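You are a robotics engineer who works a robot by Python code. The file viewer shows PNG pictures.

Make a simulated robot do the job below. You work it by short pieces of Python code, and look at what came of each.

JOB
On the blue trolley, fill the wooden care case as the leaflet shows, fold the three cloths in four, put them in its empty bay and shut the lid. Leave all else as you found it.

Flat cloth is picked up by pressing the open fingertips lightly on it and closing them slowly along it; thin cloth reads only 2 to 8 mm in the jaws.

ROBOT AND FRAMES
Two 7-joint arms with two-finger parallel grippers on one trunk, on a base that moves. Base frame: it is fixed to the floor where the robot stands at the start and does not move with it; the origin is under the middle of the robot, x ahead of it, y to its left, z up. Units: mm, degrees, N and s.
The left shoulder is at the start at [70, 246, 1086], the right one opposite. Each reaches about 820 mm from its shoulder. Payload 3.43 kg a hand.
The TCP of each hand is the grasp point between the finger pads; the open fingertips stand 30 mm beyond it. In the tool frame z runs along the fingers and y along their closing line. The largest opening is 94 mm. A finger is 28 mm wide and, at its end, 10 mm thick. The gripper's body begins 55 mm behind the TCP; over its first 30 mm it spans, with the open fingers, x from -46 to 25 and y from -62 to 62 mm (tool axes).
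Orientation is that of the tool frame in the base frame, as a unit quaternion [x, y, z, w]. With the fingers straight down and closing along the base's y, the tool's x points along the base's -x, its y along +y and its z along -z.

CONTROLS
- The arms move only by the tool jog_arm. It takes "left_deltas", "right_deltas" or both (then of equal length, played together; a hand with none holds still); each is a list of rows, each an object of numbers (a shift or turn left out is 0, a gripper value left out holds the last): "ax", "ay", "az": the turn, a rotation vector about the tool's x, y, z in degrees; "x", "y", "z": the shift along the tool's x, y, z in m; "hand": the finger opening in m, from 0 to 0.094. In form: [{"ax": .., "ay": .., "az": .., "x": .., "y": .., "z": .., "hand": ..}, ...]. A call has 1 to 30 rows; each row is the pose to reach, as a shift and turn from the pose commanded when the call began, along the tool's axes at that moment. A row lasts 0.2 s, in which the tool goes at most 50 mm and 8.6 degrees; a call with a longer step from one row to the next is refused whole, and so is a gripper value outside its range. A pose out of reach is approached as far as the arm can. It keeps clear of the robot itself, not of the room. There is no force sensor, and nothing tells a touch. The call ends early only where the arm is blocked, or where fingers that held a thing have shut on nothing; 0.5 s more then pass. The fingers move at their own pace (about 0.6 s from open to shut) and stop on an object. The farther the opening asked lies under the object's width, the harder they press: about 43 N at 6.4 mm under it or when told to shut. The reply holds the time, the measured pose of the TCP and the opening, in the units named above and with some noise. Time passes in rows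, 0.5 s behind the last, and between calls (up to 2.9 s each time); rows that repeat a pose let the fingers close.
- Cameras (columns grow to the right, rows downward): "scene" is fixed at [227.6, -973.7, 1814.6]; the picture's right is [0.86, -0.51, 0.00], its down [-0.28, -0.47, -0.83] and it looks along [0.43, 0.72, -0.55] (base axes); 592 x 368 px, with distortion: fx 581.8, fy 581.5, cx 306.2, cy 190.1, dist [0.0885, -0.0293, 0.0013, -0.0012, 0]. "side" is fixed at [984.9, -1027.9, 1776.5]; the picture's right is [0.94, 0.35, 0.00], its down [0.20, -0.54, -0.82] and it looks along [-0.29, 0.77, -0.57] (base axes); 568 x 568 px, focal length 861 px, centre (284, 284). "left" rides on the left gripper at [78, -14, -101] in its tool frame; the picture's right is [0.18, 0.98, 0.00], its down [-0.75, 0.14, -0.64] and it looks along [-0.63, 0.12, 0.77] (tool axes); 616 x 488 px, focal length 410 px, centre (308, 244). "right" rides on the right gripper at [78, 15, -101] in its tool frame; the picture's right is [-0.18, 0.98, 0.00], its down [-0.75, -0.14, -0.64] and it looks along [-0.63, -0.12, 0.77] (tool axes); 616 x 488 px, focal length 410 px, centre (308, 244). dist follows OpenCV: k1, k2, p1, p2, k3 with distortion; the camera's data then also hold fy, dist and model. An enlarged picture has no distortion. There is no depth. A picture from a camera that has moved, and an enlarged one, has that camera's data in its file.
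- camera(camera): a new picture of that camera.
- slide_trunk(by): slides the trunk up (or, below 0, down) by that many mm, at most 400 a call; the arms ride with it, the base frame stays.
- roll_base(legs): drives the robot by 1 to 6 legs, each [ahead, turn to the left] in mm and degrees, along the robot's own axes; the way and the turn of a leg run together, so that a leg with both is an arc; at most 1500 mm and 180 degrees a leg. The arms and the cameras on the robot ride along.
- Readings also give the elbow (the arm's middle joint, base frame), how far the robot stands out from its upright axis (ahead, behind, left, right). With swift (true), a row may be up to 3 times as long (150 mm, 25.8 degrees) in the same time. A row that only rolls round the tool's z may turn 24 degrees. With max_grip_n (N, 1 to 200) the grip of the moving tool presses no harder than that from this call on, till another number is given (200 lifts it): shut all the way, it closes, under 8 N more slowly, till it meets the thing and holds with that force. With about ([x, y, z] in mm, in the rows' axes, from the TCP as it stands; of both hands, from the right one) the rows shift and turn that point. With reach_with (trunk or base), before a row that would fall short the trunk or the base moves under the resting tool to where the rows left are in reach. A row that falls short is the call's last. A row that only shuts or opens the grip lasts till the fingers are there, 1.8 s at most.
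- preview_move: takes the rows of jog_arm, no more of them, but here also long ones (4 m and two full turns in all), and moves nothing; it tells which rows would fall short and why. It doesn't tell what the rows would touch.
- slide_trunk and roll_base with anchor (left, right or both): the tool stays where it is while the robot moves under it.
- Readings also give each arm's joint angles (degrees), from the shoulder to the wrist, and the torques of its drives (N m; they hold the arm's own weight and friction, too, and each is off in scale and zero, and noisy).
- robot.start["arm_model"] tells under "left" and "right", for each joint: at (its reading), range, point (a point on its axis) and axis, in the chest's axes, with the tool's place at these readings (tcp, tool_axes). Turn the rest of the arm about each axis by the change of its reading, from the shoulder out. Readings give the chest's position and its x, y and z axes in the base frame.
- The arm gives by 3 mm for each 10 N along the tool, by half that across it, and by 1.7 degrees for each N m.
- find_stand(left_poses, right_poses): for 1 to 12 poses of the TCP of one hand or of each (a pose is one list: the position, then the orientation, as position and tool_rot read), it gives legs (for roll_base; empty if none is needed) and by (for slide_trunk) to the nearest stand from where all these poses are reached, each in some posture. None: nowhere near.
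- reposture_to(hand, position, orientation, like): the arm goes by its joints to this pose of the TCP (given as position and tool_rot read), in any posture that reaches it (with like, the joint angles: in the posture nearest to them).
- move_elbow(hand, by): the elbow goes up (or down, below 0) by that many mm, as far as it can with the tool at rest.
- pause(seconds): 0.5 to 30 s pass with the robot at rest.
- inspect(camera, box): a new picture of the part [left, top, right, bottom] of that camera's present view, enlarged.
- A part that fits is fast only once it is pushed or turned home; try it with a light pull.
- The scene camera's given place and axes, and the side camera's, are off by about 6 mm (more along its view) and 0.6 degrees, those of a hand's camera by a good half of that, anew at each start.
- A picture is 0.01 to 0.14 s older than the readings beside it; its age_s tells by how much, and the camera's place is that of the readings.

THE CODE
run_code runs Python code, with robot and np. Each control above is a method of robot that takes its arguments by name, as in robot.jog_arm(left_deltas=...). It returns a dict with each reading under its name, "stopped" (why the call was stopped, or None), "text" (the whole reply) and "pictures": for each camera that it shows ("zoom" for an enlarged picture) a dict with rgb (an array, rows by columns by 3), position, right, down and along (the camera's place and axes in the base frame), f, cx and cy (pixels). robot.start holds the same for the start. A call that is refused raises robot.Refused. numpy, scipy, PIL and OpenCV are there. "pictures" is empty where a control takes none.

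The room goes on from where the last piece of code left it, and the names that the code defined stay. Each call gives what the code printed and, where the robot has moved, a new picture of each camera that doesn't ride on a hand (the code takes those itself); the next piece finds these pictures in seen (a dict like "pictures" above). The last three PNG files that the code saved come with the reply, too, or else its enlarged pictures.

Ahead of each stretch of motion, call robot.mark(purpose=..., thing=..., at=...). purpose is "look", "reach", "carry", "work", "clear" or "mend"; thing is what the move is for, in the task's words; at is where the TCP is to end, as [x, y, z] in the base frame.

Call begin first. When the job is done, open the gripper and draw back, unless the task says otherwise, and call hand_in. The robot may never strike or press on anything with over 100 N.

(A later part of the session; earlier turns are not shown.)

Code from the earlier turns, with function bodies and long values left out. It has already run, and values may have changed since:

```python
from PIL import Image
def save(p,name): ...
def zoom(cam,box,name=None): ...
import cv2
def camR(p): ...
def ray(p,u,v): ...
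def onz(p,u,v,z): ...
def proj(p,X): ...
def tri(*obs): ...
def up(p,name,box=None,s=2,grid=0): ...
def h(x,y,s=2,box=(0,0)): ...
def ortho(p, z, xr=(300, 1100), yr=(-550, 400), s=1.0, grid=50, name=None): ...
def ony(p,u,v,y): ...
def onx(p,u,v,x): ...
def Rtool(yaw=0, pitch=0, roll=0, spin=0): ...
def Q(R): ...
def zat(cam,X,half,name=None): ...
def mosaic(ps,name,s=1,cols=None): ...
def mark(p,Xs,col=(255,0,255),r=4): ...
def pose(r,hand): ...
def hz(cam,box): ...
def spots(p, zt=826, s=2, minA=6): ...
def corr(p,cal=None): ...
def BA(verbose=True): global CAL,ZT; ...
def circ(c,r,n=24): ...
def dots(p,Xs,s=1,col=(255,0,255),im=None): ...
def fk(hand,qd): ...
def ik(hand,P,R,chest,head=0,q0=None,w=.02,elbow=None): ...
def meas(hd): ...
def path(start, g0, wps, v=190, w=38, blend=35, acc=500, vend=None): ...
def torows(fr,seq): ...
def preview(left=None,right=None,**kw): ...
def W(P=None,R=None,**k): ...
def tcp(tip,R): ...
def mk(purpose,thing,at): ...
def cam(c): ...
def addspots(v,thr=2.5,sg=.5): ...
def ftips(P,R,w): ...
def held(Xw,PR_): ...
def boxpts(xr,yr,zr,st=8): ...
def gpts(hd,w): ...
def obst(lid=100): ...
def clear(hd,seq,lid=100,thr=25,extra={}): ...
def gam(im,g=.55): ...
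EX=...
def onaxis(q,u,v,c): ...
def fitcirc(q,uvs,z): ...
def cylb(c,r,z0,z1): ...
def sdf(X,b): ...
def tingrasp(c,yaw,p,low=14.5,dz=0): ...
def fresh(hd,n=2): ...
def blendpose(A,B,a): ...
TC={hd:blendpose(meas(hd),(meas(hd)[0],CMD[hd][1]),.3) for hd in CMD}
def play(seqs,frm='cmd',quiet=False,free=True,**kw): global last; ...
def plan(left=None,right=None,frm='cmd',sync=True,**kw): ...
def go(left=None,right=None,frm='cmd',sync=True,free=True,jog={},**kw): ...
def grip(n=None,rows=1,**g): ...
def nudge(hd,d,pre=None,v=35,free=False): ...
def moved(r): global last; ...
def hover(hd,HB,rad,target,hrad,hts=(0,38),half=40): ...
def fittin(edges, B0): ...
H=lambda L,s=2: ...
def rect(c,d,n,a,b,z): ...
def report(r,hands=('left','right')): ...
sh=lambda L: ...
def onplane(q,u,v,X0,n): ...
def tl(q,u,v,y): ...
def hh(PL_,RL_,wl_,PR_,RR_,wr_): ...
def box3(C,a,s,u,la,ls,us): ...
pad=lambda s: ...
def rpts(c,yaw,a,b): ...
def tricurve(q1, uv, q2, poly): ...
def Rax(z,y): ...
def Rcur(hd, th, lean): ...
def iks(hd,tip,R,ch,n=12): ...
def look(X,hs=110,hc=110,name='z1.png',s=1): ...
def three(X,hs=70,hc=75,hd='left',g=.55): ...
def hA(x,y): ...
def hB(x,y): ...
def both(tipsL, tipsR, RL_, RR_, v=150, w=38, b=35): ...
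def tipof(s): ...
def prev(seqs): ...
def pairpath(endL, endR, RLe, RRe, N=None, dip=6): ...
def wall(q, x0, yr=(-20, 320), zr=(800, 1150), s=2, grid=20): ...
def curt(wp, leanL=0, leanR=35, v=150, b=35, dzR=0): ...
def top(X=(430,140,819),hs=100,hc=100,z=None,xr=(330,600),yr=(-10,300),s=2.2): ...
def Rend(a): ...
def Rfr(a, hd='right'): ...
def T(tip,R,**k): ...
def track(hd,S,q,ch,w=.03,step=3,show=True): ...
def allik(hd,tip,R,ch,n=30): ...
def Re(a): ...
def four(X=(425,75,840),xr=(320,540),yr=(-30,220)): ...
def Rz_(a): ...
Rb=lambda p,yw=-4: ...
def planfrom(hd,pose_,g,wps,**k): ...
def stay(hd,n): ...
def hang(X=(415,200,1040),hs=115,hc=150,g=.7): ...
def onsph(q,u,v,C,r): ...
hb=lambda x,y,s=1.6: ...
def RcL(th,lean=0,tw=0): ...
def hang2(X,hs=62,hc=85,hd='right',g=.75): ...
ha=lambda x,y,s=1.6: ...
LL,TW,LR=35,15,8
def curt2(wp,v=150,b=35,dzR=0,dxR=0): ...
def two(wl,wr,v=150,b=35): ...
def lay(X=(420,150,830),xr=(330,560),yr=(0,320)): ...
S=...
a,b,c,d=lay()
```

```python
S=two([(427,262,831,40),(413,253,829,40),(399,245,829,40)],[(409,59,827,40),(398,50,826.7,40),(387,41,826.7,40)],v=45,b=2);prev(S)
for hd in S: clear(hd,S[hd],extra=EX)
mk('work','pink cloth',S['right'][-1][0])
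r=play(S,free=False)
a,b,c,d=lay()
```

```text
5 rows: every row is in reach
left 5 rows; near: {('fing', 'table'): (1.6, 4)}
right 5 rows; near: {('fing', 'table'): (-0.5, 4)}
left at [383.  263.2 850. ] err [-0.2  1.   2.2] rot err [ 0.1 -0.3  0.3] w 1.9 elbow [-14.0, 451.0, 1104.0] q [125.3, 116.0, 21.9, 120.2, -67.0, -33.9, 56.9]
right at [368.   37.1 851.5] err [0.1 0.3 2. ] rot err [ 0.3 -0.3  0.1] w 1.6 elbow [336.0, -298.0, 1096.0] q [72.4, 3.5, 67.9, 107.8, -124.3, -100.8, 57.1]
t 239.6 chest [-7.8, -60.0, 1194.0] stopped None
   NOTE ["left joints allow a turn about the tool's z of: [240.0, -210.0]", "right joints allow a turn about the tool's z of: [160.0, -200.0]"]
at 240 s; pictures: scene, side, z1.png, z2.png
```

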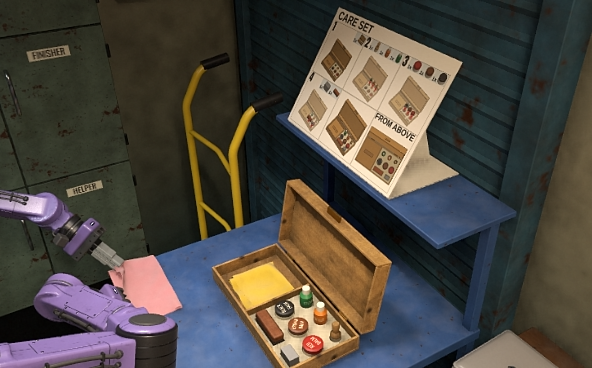

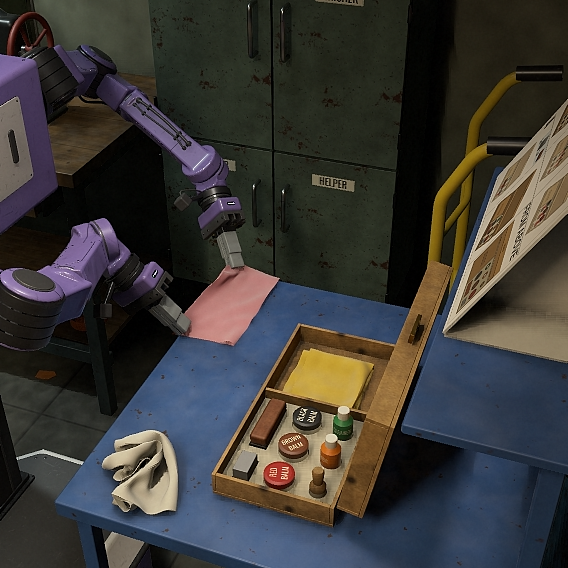

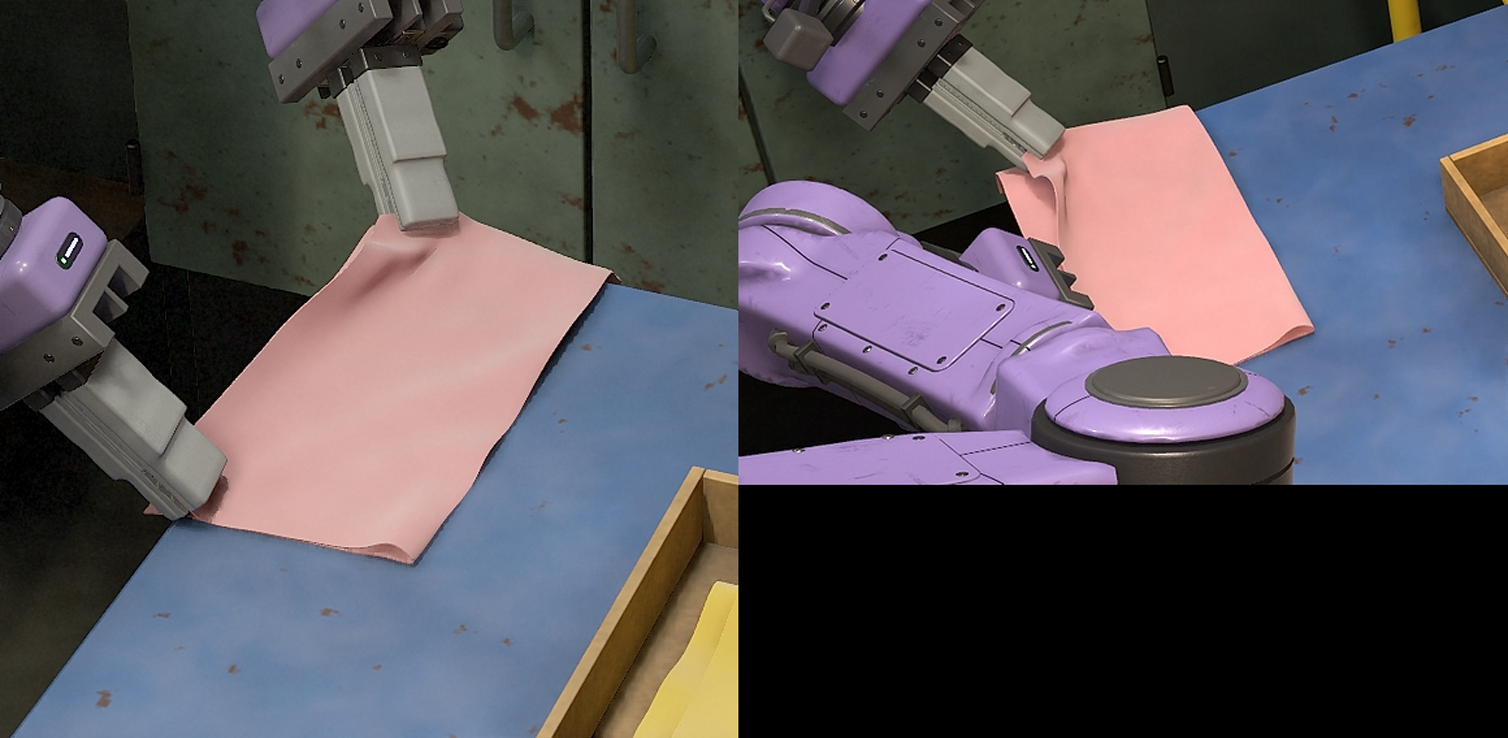

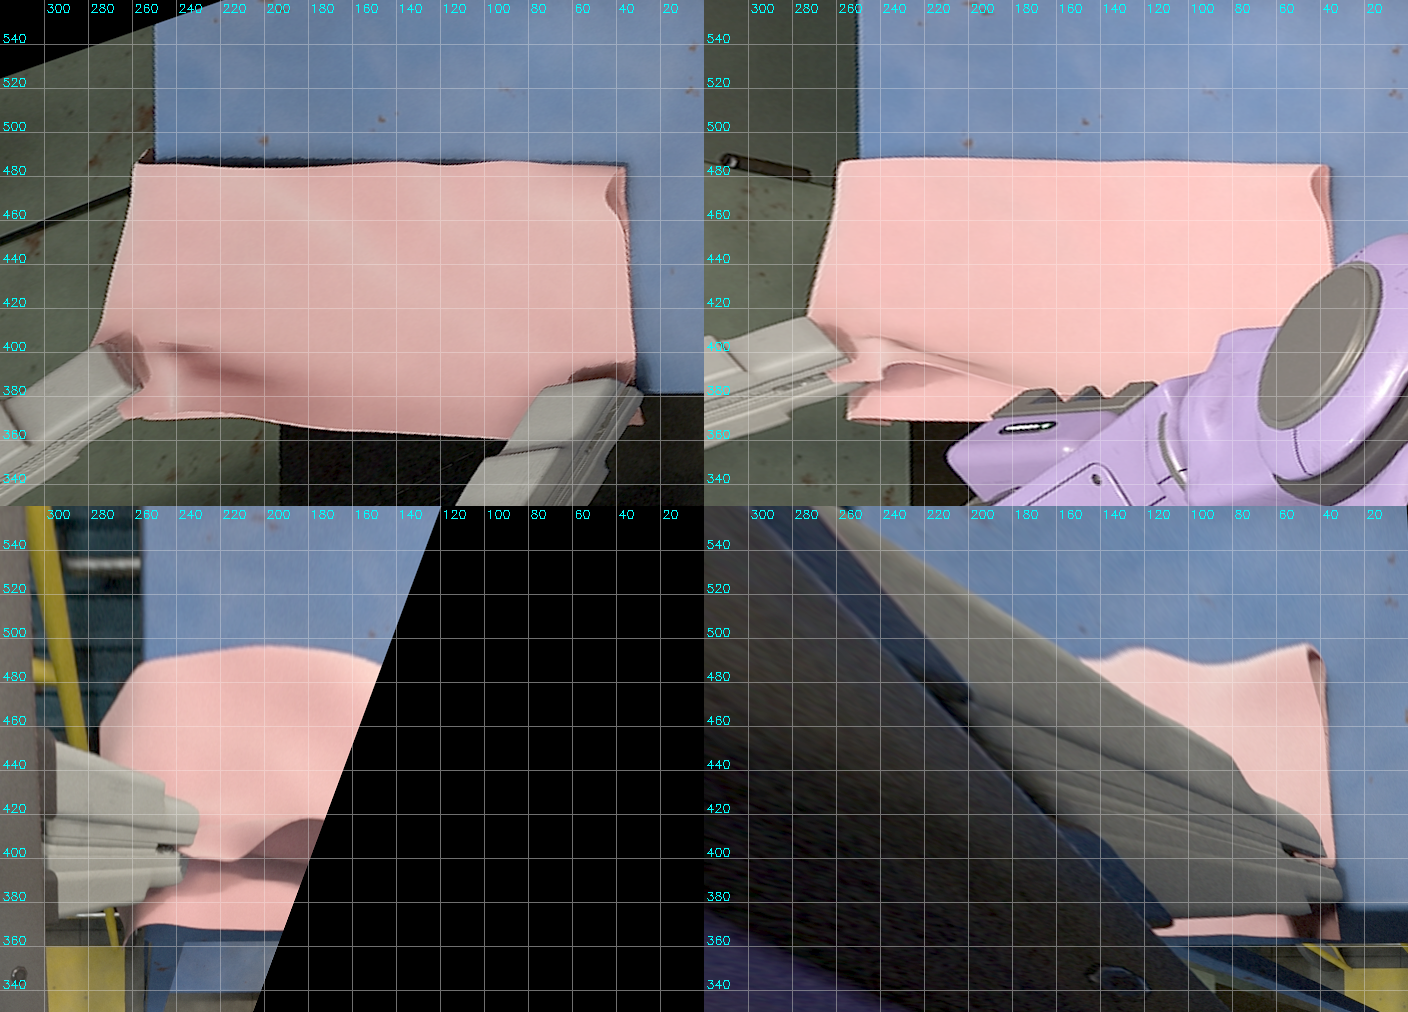

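```python
a=corr(zat('side',(440,255,820),40));b=corr(zat('scene',(420,255,820),40));c=corr(cam('left'))
mosaic([gam(a['rgb'],.65),gam(b['rgb'],.9)],'z1.png',1.3);Image.fromarray(cv2.resize(gam(c['rgb'],.55),None,fx=2,fy=2,interpolation=cv2.INTER_CUBIC)).save('z2.png')
```

```text
at 240 s; pictures: z1.png, z2.png
```

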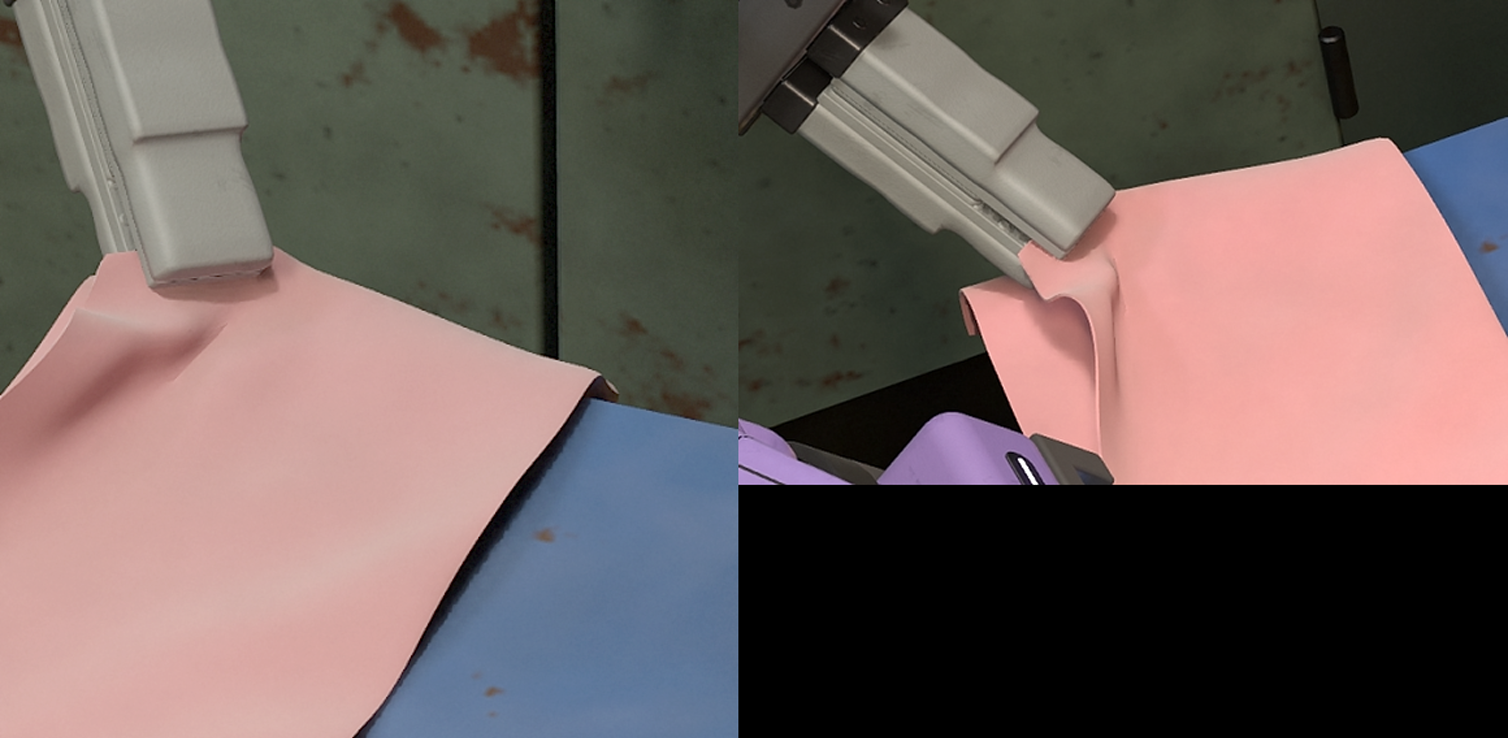

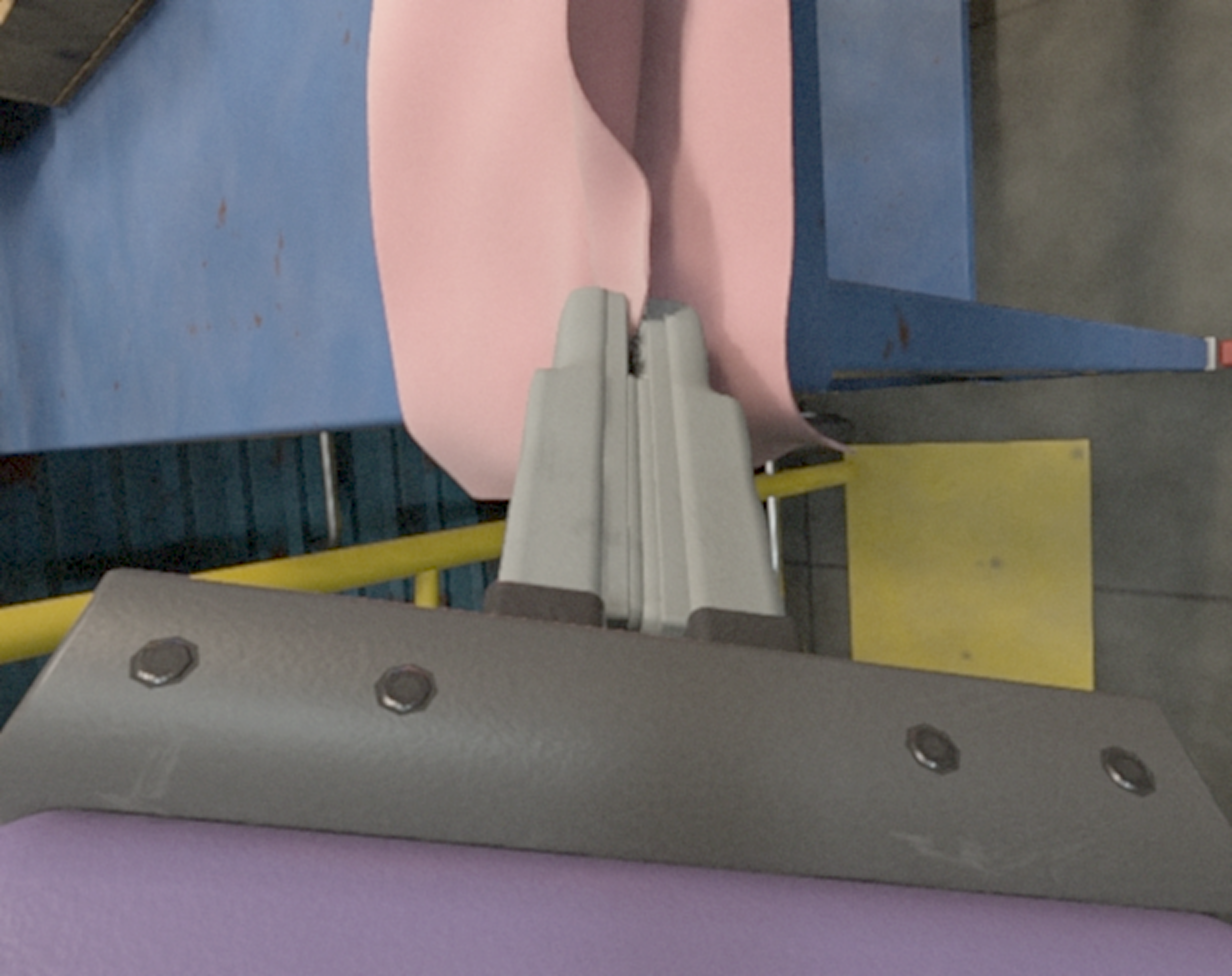

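```python
print(tri((b,*hB(971,335)),(c,*h(851,453))))
print(tri((b,*hB(962,291)),(c,*h(792,395))))
print(onx(a,*hA(617,398),487),onx(a,*hA(598,373),487))
```

```text
(array([371.5, 266.4, 795. ]), [0.5, 0.5])
(array([370.2, 254.8, 819.3]), [0.0, 0.0])
[487.  266.8 808.9] [487.  255.6 822.6]
at 240 s; pictures: none, as the robot has not moved
```

```python
S=two([(397,234,829.7,40)],[(387,30,827.3,40)],v=35,b=2)
mk('work','pink cloth',S['right'][-1][0])
r=play(S,free=False)
a,b,c,d=lay()
print(tipof(meas('left')),tipof(meas('right')))
```

```text
left at [381.6 251.  851.1] err [ 0.4 -0.2  2.6] rot err [ 0.1 -0.3  0.2] w 1.9 elbow [-10.0, 454.0, 1109.0] q [124.5, 114.5, 21.2, 121.9, -69.6, -31.3, 59.0]
right at [367.4  25.5 851.6] err [-0.5 -0.3  1.5] rot err [ 0.3 -0.1  0. ] w 1.6 elbow [337.0, -308.0, 1099.1] q [73.2, 5.4, 67.2, 109.9, -124.5, -100.6, 57.6]
t 240.5 chest [-7.5, -60.6, 1193.8] stopped None
   NOTE ["left joints allow a turn about the tool's z of: [240.0, -220.0]", "right joints allow a turn about the tool's z of: [160.0, -200.0]"]
[397.6 233.9 832.3] [386.5  29.8 828.9]
at 241 s; pictures: scene, side, z1.png, z2.png
```

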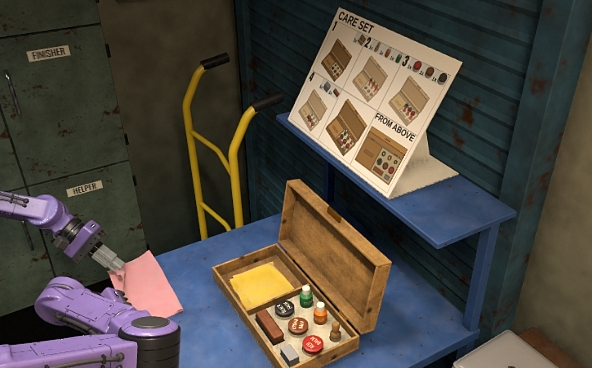

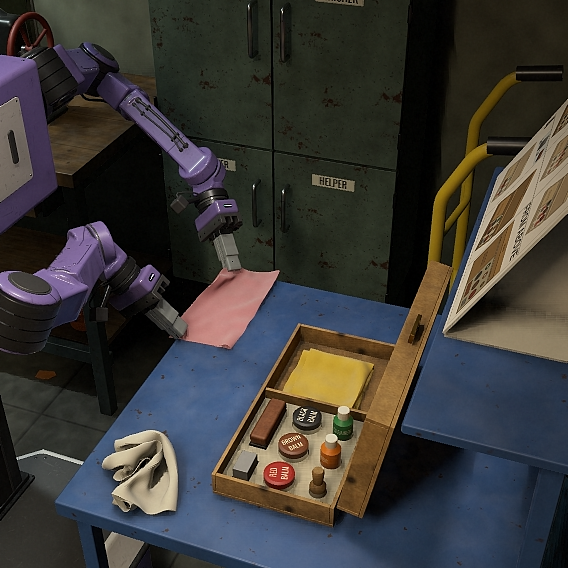

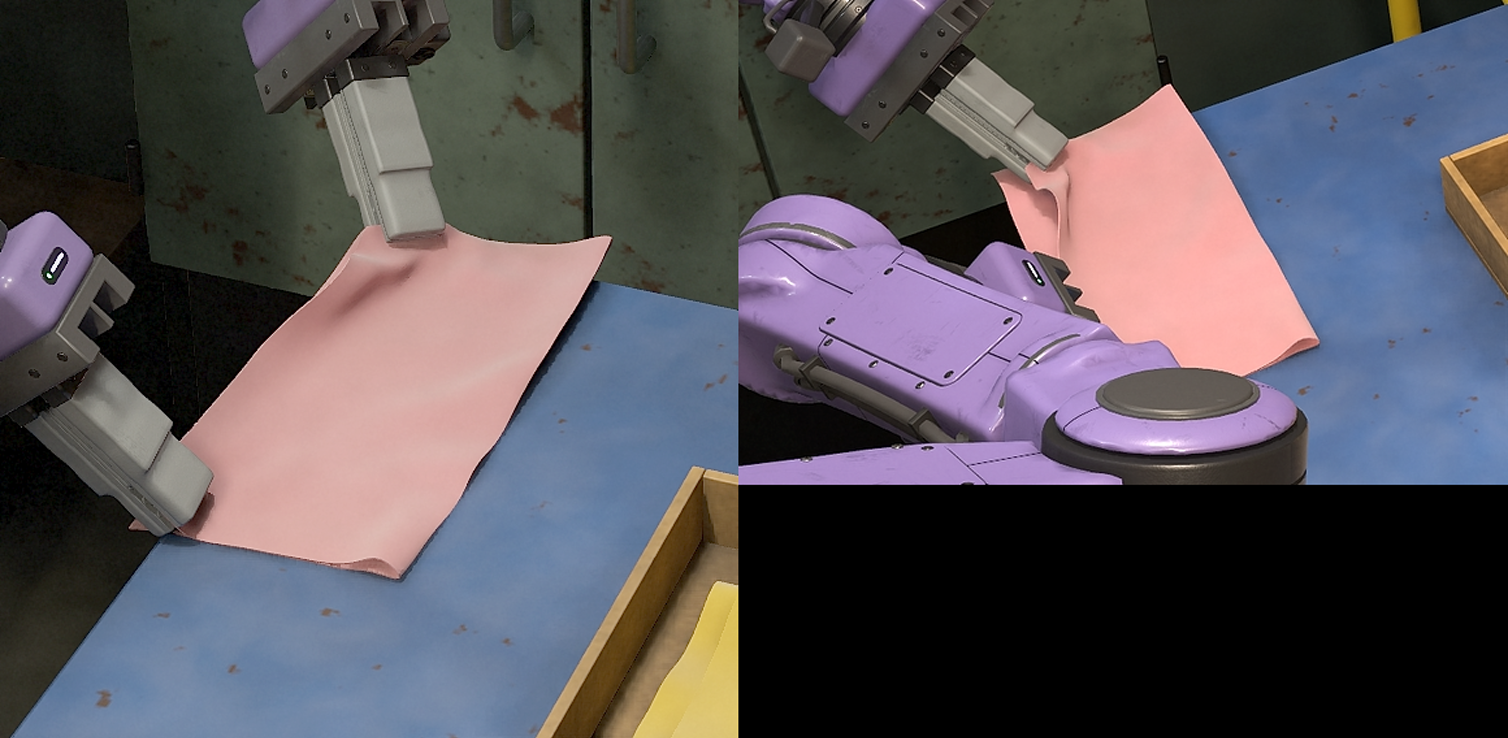

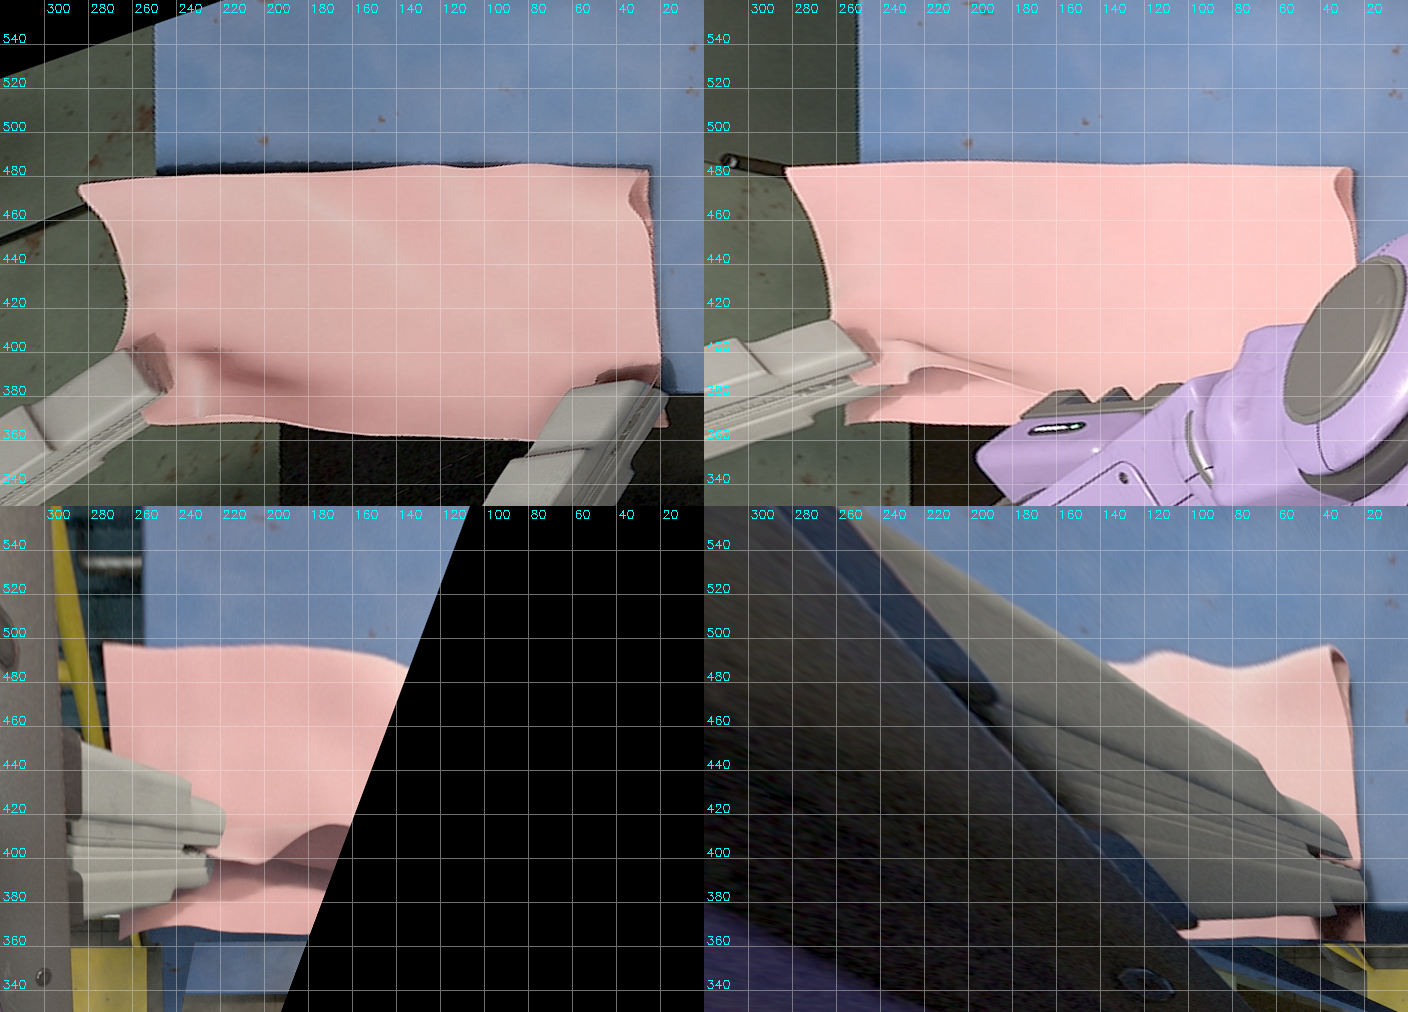

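```python
PL,RL=TC['left'];PR,RR=TC['right']
XG=416
relL=[(PL+[0,0,5],RL,12),(PL+[0,0,8],RL,13)];relR=[(PR+[0,0,5],RR,11),(PR+[0,0,7],RR,11)]
SL=relL+planfrom('left',(PL+[0,0,8],RL),13,[W(PL+[-10,14,26],RL,g=13,v=70,b=10),T([398,290,868],Re(58),g=24,b=20),T([XG,290,826],Re(20),g=34)])
SR=relR+planfrom('right',(PR+[0,0,7],RR),11,[W(PR+[-24,-2,25],RR,g=11,v=70,b=10),T([318,-30,835],Rfr(22),g=30)])
S={'left':SL,'right':SR+[SR[-1]]*(len(SL)-len(SR))};prev(S)
for hd in S: clear(hd,S[hd],extra=EX)
print([tipof(s).round().tolist() for s in SL])
mk('clear','pink cloth',SL[-1][0])
r=play(S)
a,b=top()
c=cam('left');Image.fromarray(cv2.resize(gam(c['rgb'],.55),None,fx=2,fy=2,interpolation=cv2.INTER_CUBIC)).save('z3.png');c=corr(c)
```

```text
18 rows: every row is in reach
left 18 rows; near: {('fing', 'table'): (0.0, 0)}
right 18 rows; near: {('fing', 'table'): (3.9, 0)}
[[397.0, 234.0, 835.0], [397.0, 234.0, 838.0], [394.0, 239.0, 844.0], [389.0, 247.0, 853.0], [388.0, 251.0, 857.0], [389.0, 256.0, 859.0], [391.0, 260.0, 860.0], [392.0, 265.0, 861.0], [393.0, 270.0, 863.0], [394.0, 275.0, 864.0], [396.0, 281.0, 866.0], [397.0, 286.0, 864.0], [400.0, 289.0, 861.0], [403.0, 289.0, 855.0], [407.0, 289.0, 847.0], [410.0, 289.0, 839.0], [414.0, 289.0, 831.0], [416.0, 290.0, 826.0]]
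left at [415.7 317.9 836. ] err [-0.3 -0.3 -0.3] rot err [-0.  -0.2 -0.1] w 32.9 elbow [206.0, 437.0, 1157.0] q [84.1, 64.0, 38.4, 67.2, 36.9, -95.2, -23.4]
right at [290.6 -31.  846.1] err [ 0.4 -1.  -0.1] rot err [-0.1 -0.2  0.2] w 30.7 elbow [285.0, -307.0, 1007.0] q [53.2, 4.7, 56.6, 113.4, -128.3, -158.0, 95.2]
t 244.7 chest [-6.9, -59.8, 1194.5] stopped None
   NOTE ["left joints allow a turn about the tool's z of: [160.0, -200.0]", "right joints allow a turn about the tool's z of: [110.0, -290.0]"]
at 245 s; pictures: scene, side, z1.png, z2.png, z3.png
```

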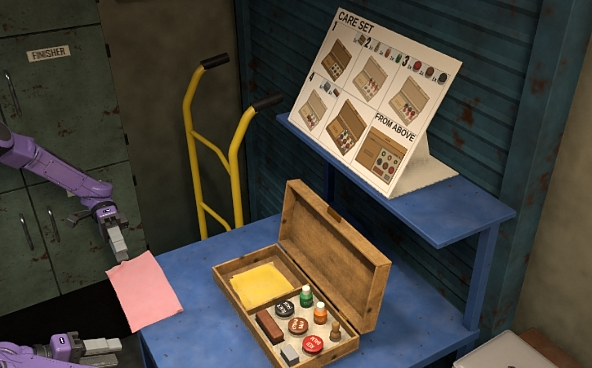

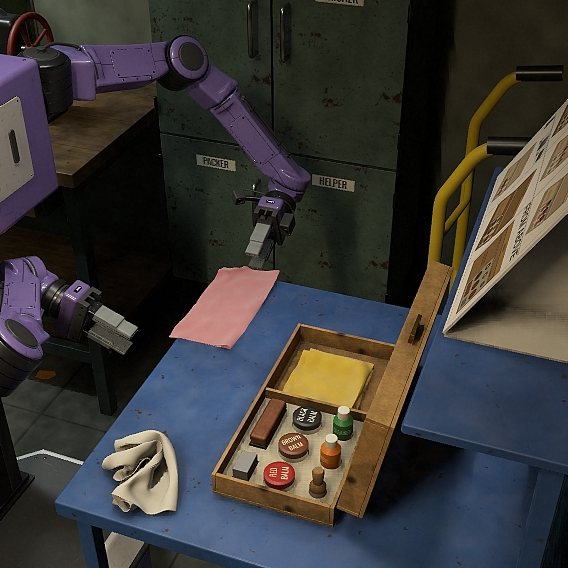

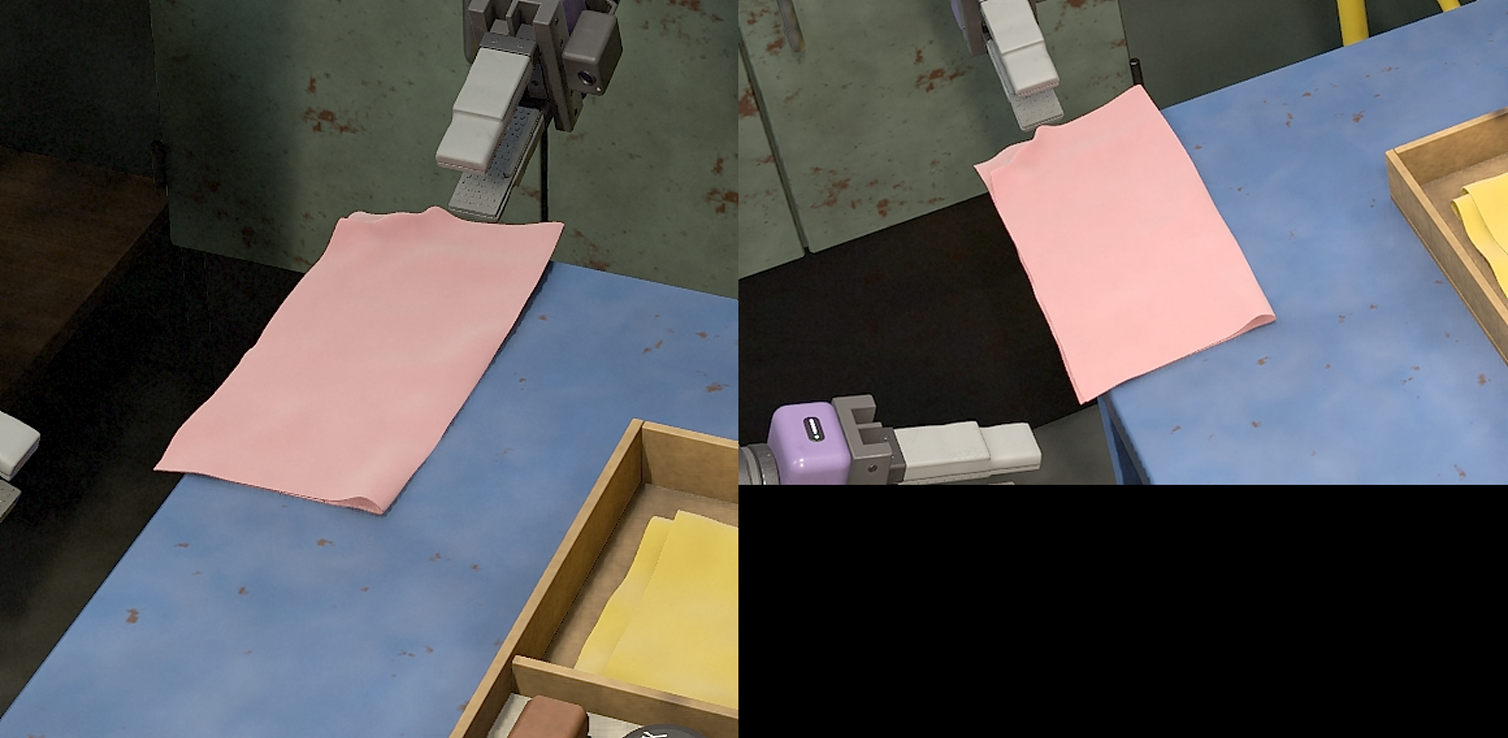

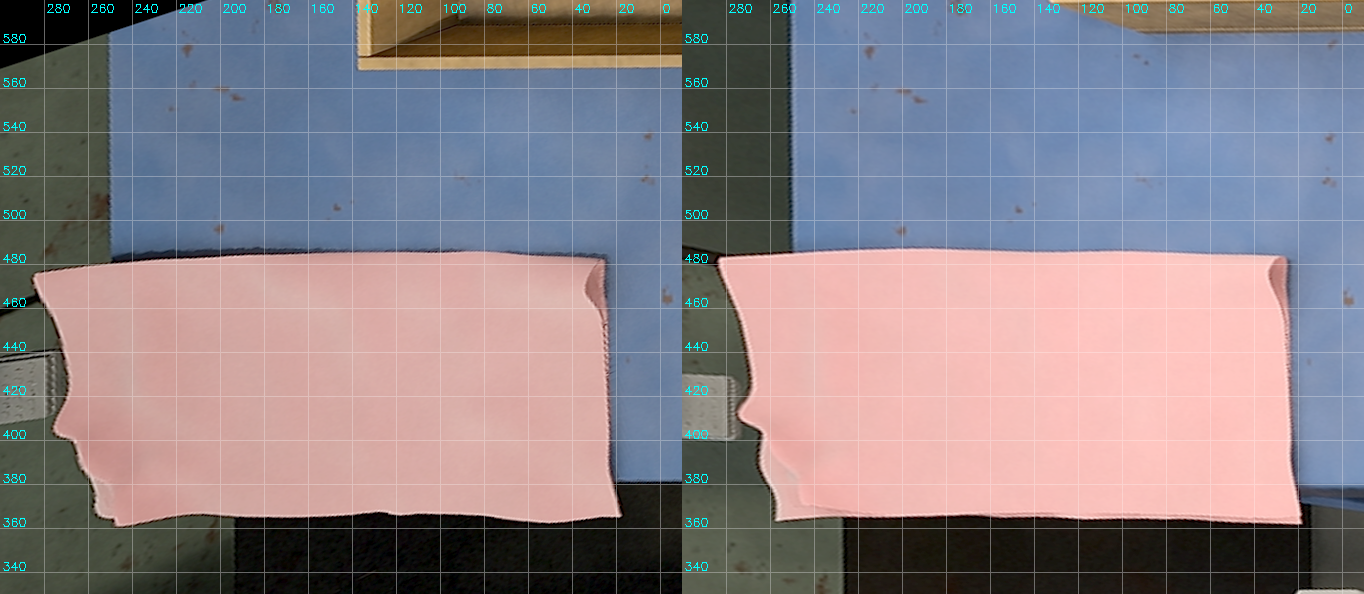

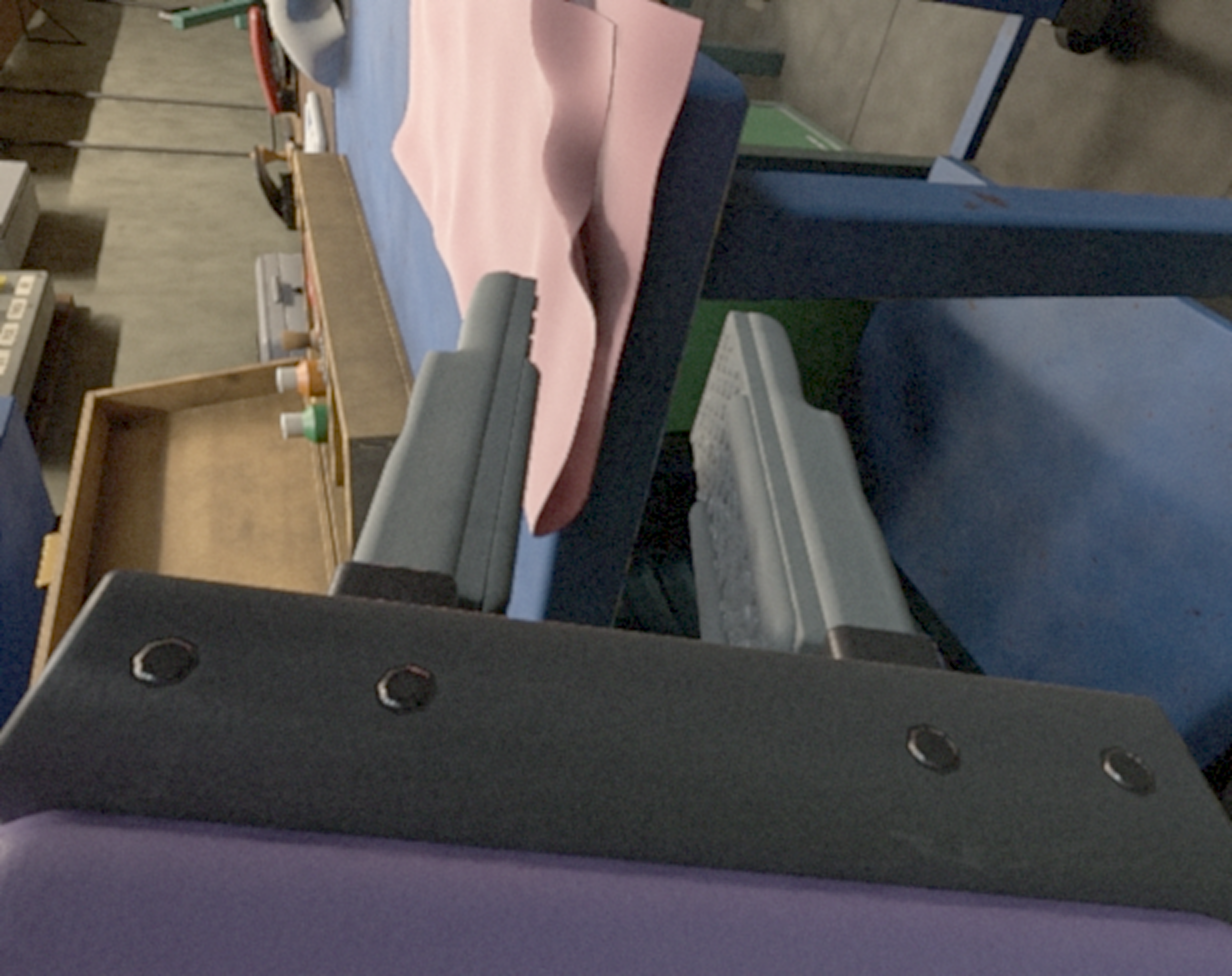

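```python
a=corr(zat('side',(410,255,822),32));b=corr(zat('scene',(410,255,822),36));c=corr(hz('left',[220,0,400,280]))
mosaic([gam(a['rgb'],1),gam(b['rgb'],1.8)],'z1.png',1.5);Image.fromarray(cv2.resize(gam(c['rgb'],.8),None,fx=2,fy=2,interpolation=cv2.INTER_CUBIC)).save('z2.png')
```

```text
at 245 s; pictures: z1.png, z2.png
```

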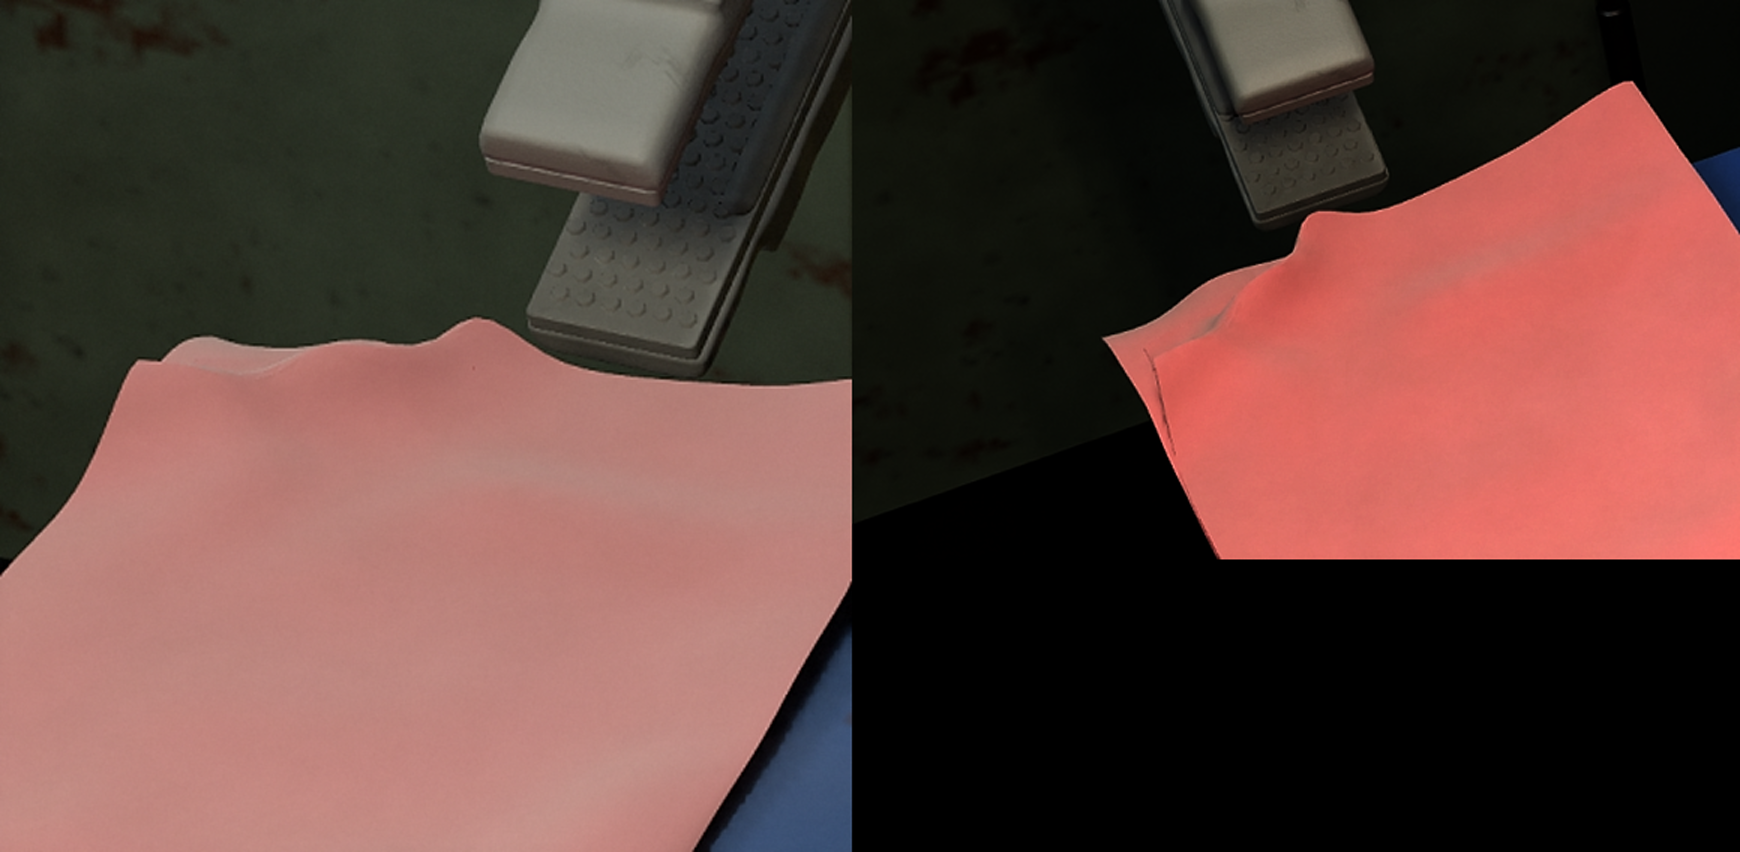

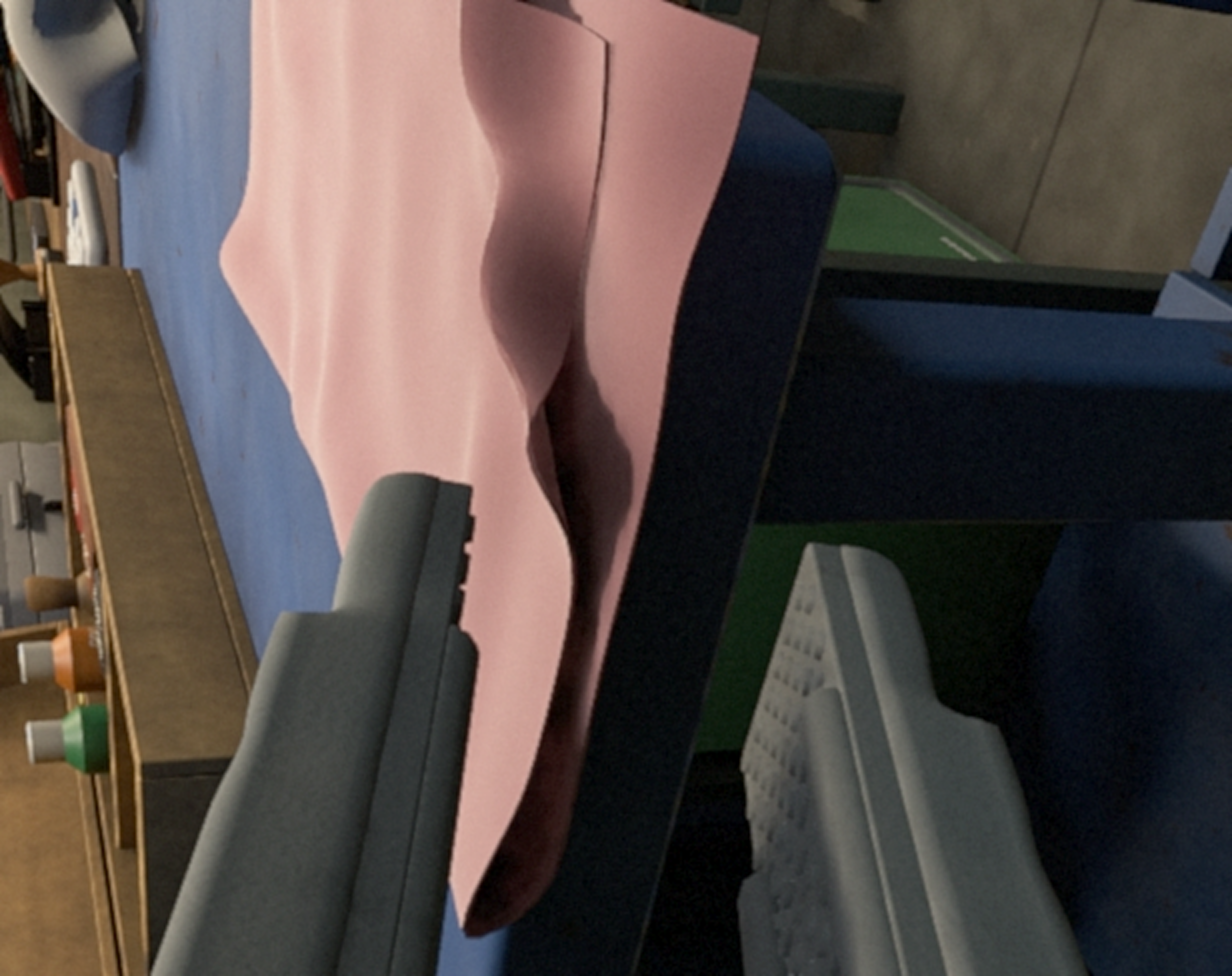

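```python
print('top corner',tri((b,*hb(1146,348,1.5)),(c,*h(607,40))))
print('low corner',tri((b,*hb(1103,337,1.5)),(c,*h(757,37))))
topE=np.array([h(*p) for p in[(548,395),(530,420),(530,460),(545,495),(570,545),(573,600),(562,680),(540,765),(510,840),(467,922)]])
for p in[(480,318),(520,340),(560,365),(620,378),(700,385),(780,386),(850,379)]:
    print(p,tricurve(a,h(*p,1.5),c,topE))
for y in(264,268,272): print(y,[ony(c,*h(*p),y).round() for p in[(690,265),(668,380),(650,480),(625,620),(600,720)]])
```

```text
top corner (array([369.9, 248.3, 820.9]), [0.5, 0.5])
low corner (array([364.4, 266.5, 812.6]), [0.5, 0.5])
(480, 318) (array([409.9, 264.6, 828.2]), [0.0, 0.0])
(520, 340) (array([415.7, 265.9, 824.8]), [0.0, 0.0])
(560, 365) (array([422. , 266. , 821.7]), [0.1, 0.1])
(620, 378) (array([431.1, 267.2, 820.8]), [0.1, 0.1])
(700, 385) (array([443.4, 268.8, 821.5]), [0.0, 0.0])
(780, 386) (array([455.7, 269.9, 823.4]), [0.1, 0.1])
(850, 379) (array([466.6, 271.1, 826.7]), [0.1, 0.1])
264 [array([387., 264., 813.]), array([400., 264., 813.]), array([412., 264., 813.]), array([432., 264., 812.]), array([448., 264., 812.])]
268 [array([385., 268., 815.]), array([398., 268., 815.]), array([410., 268., 815.]), array([429., 268., 814.]), array([445., 268., 814.])]
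272 [array([384., 272., 817.]), array([396., 272., 817.]), array([408., 272., 817.]), array([427., 272., 816.]), array([442., 272., 816.])]
at 245 s; pictures: none, as the robot has not moved
```

```python
mk('reach','pink cloth',tcp([XG,254.3,825],Re(20)))
S=plan(left=[T([XG,254.3,821.5],Re(20),g=32,v=70)])['left'];P,R,_=S[-1]
r=play({'left':S+[(P+[0,0,1],R,22),(P+[0,0,2.5],R,10),(P+[0,0,3.5],R,0),(P+[0,0,3.5],R,0)]},free=False)
a,b=look((XG,256,823),35,38,s=1.3)
c=hz('left',[250,0,390,220]);Image.fromarray(cv2.resize(gam(c['rgb'],.6),None,fx=1.5,fy=1.5)).save('z2.png')
```

```text
left at [416.3 282.3 835.1] err [ 0.3 -0.2 -0.2] rot err [ 0.1 -0.2 -0. ] w 2.4 elbow [207.0, 437.0, 1162.0] q [86.5, 63.9, 37.5, 74.1, 33.6, -87.0, -26.0]
t 246.9 chest [-6.9, -59.8, 1194.5] stopped None
   NOTE ["left joints allow a turn about the tool's z of: [150.0, -210.0]"]
at 247 s; pictures: scene, side, z1.png, z2.png
```

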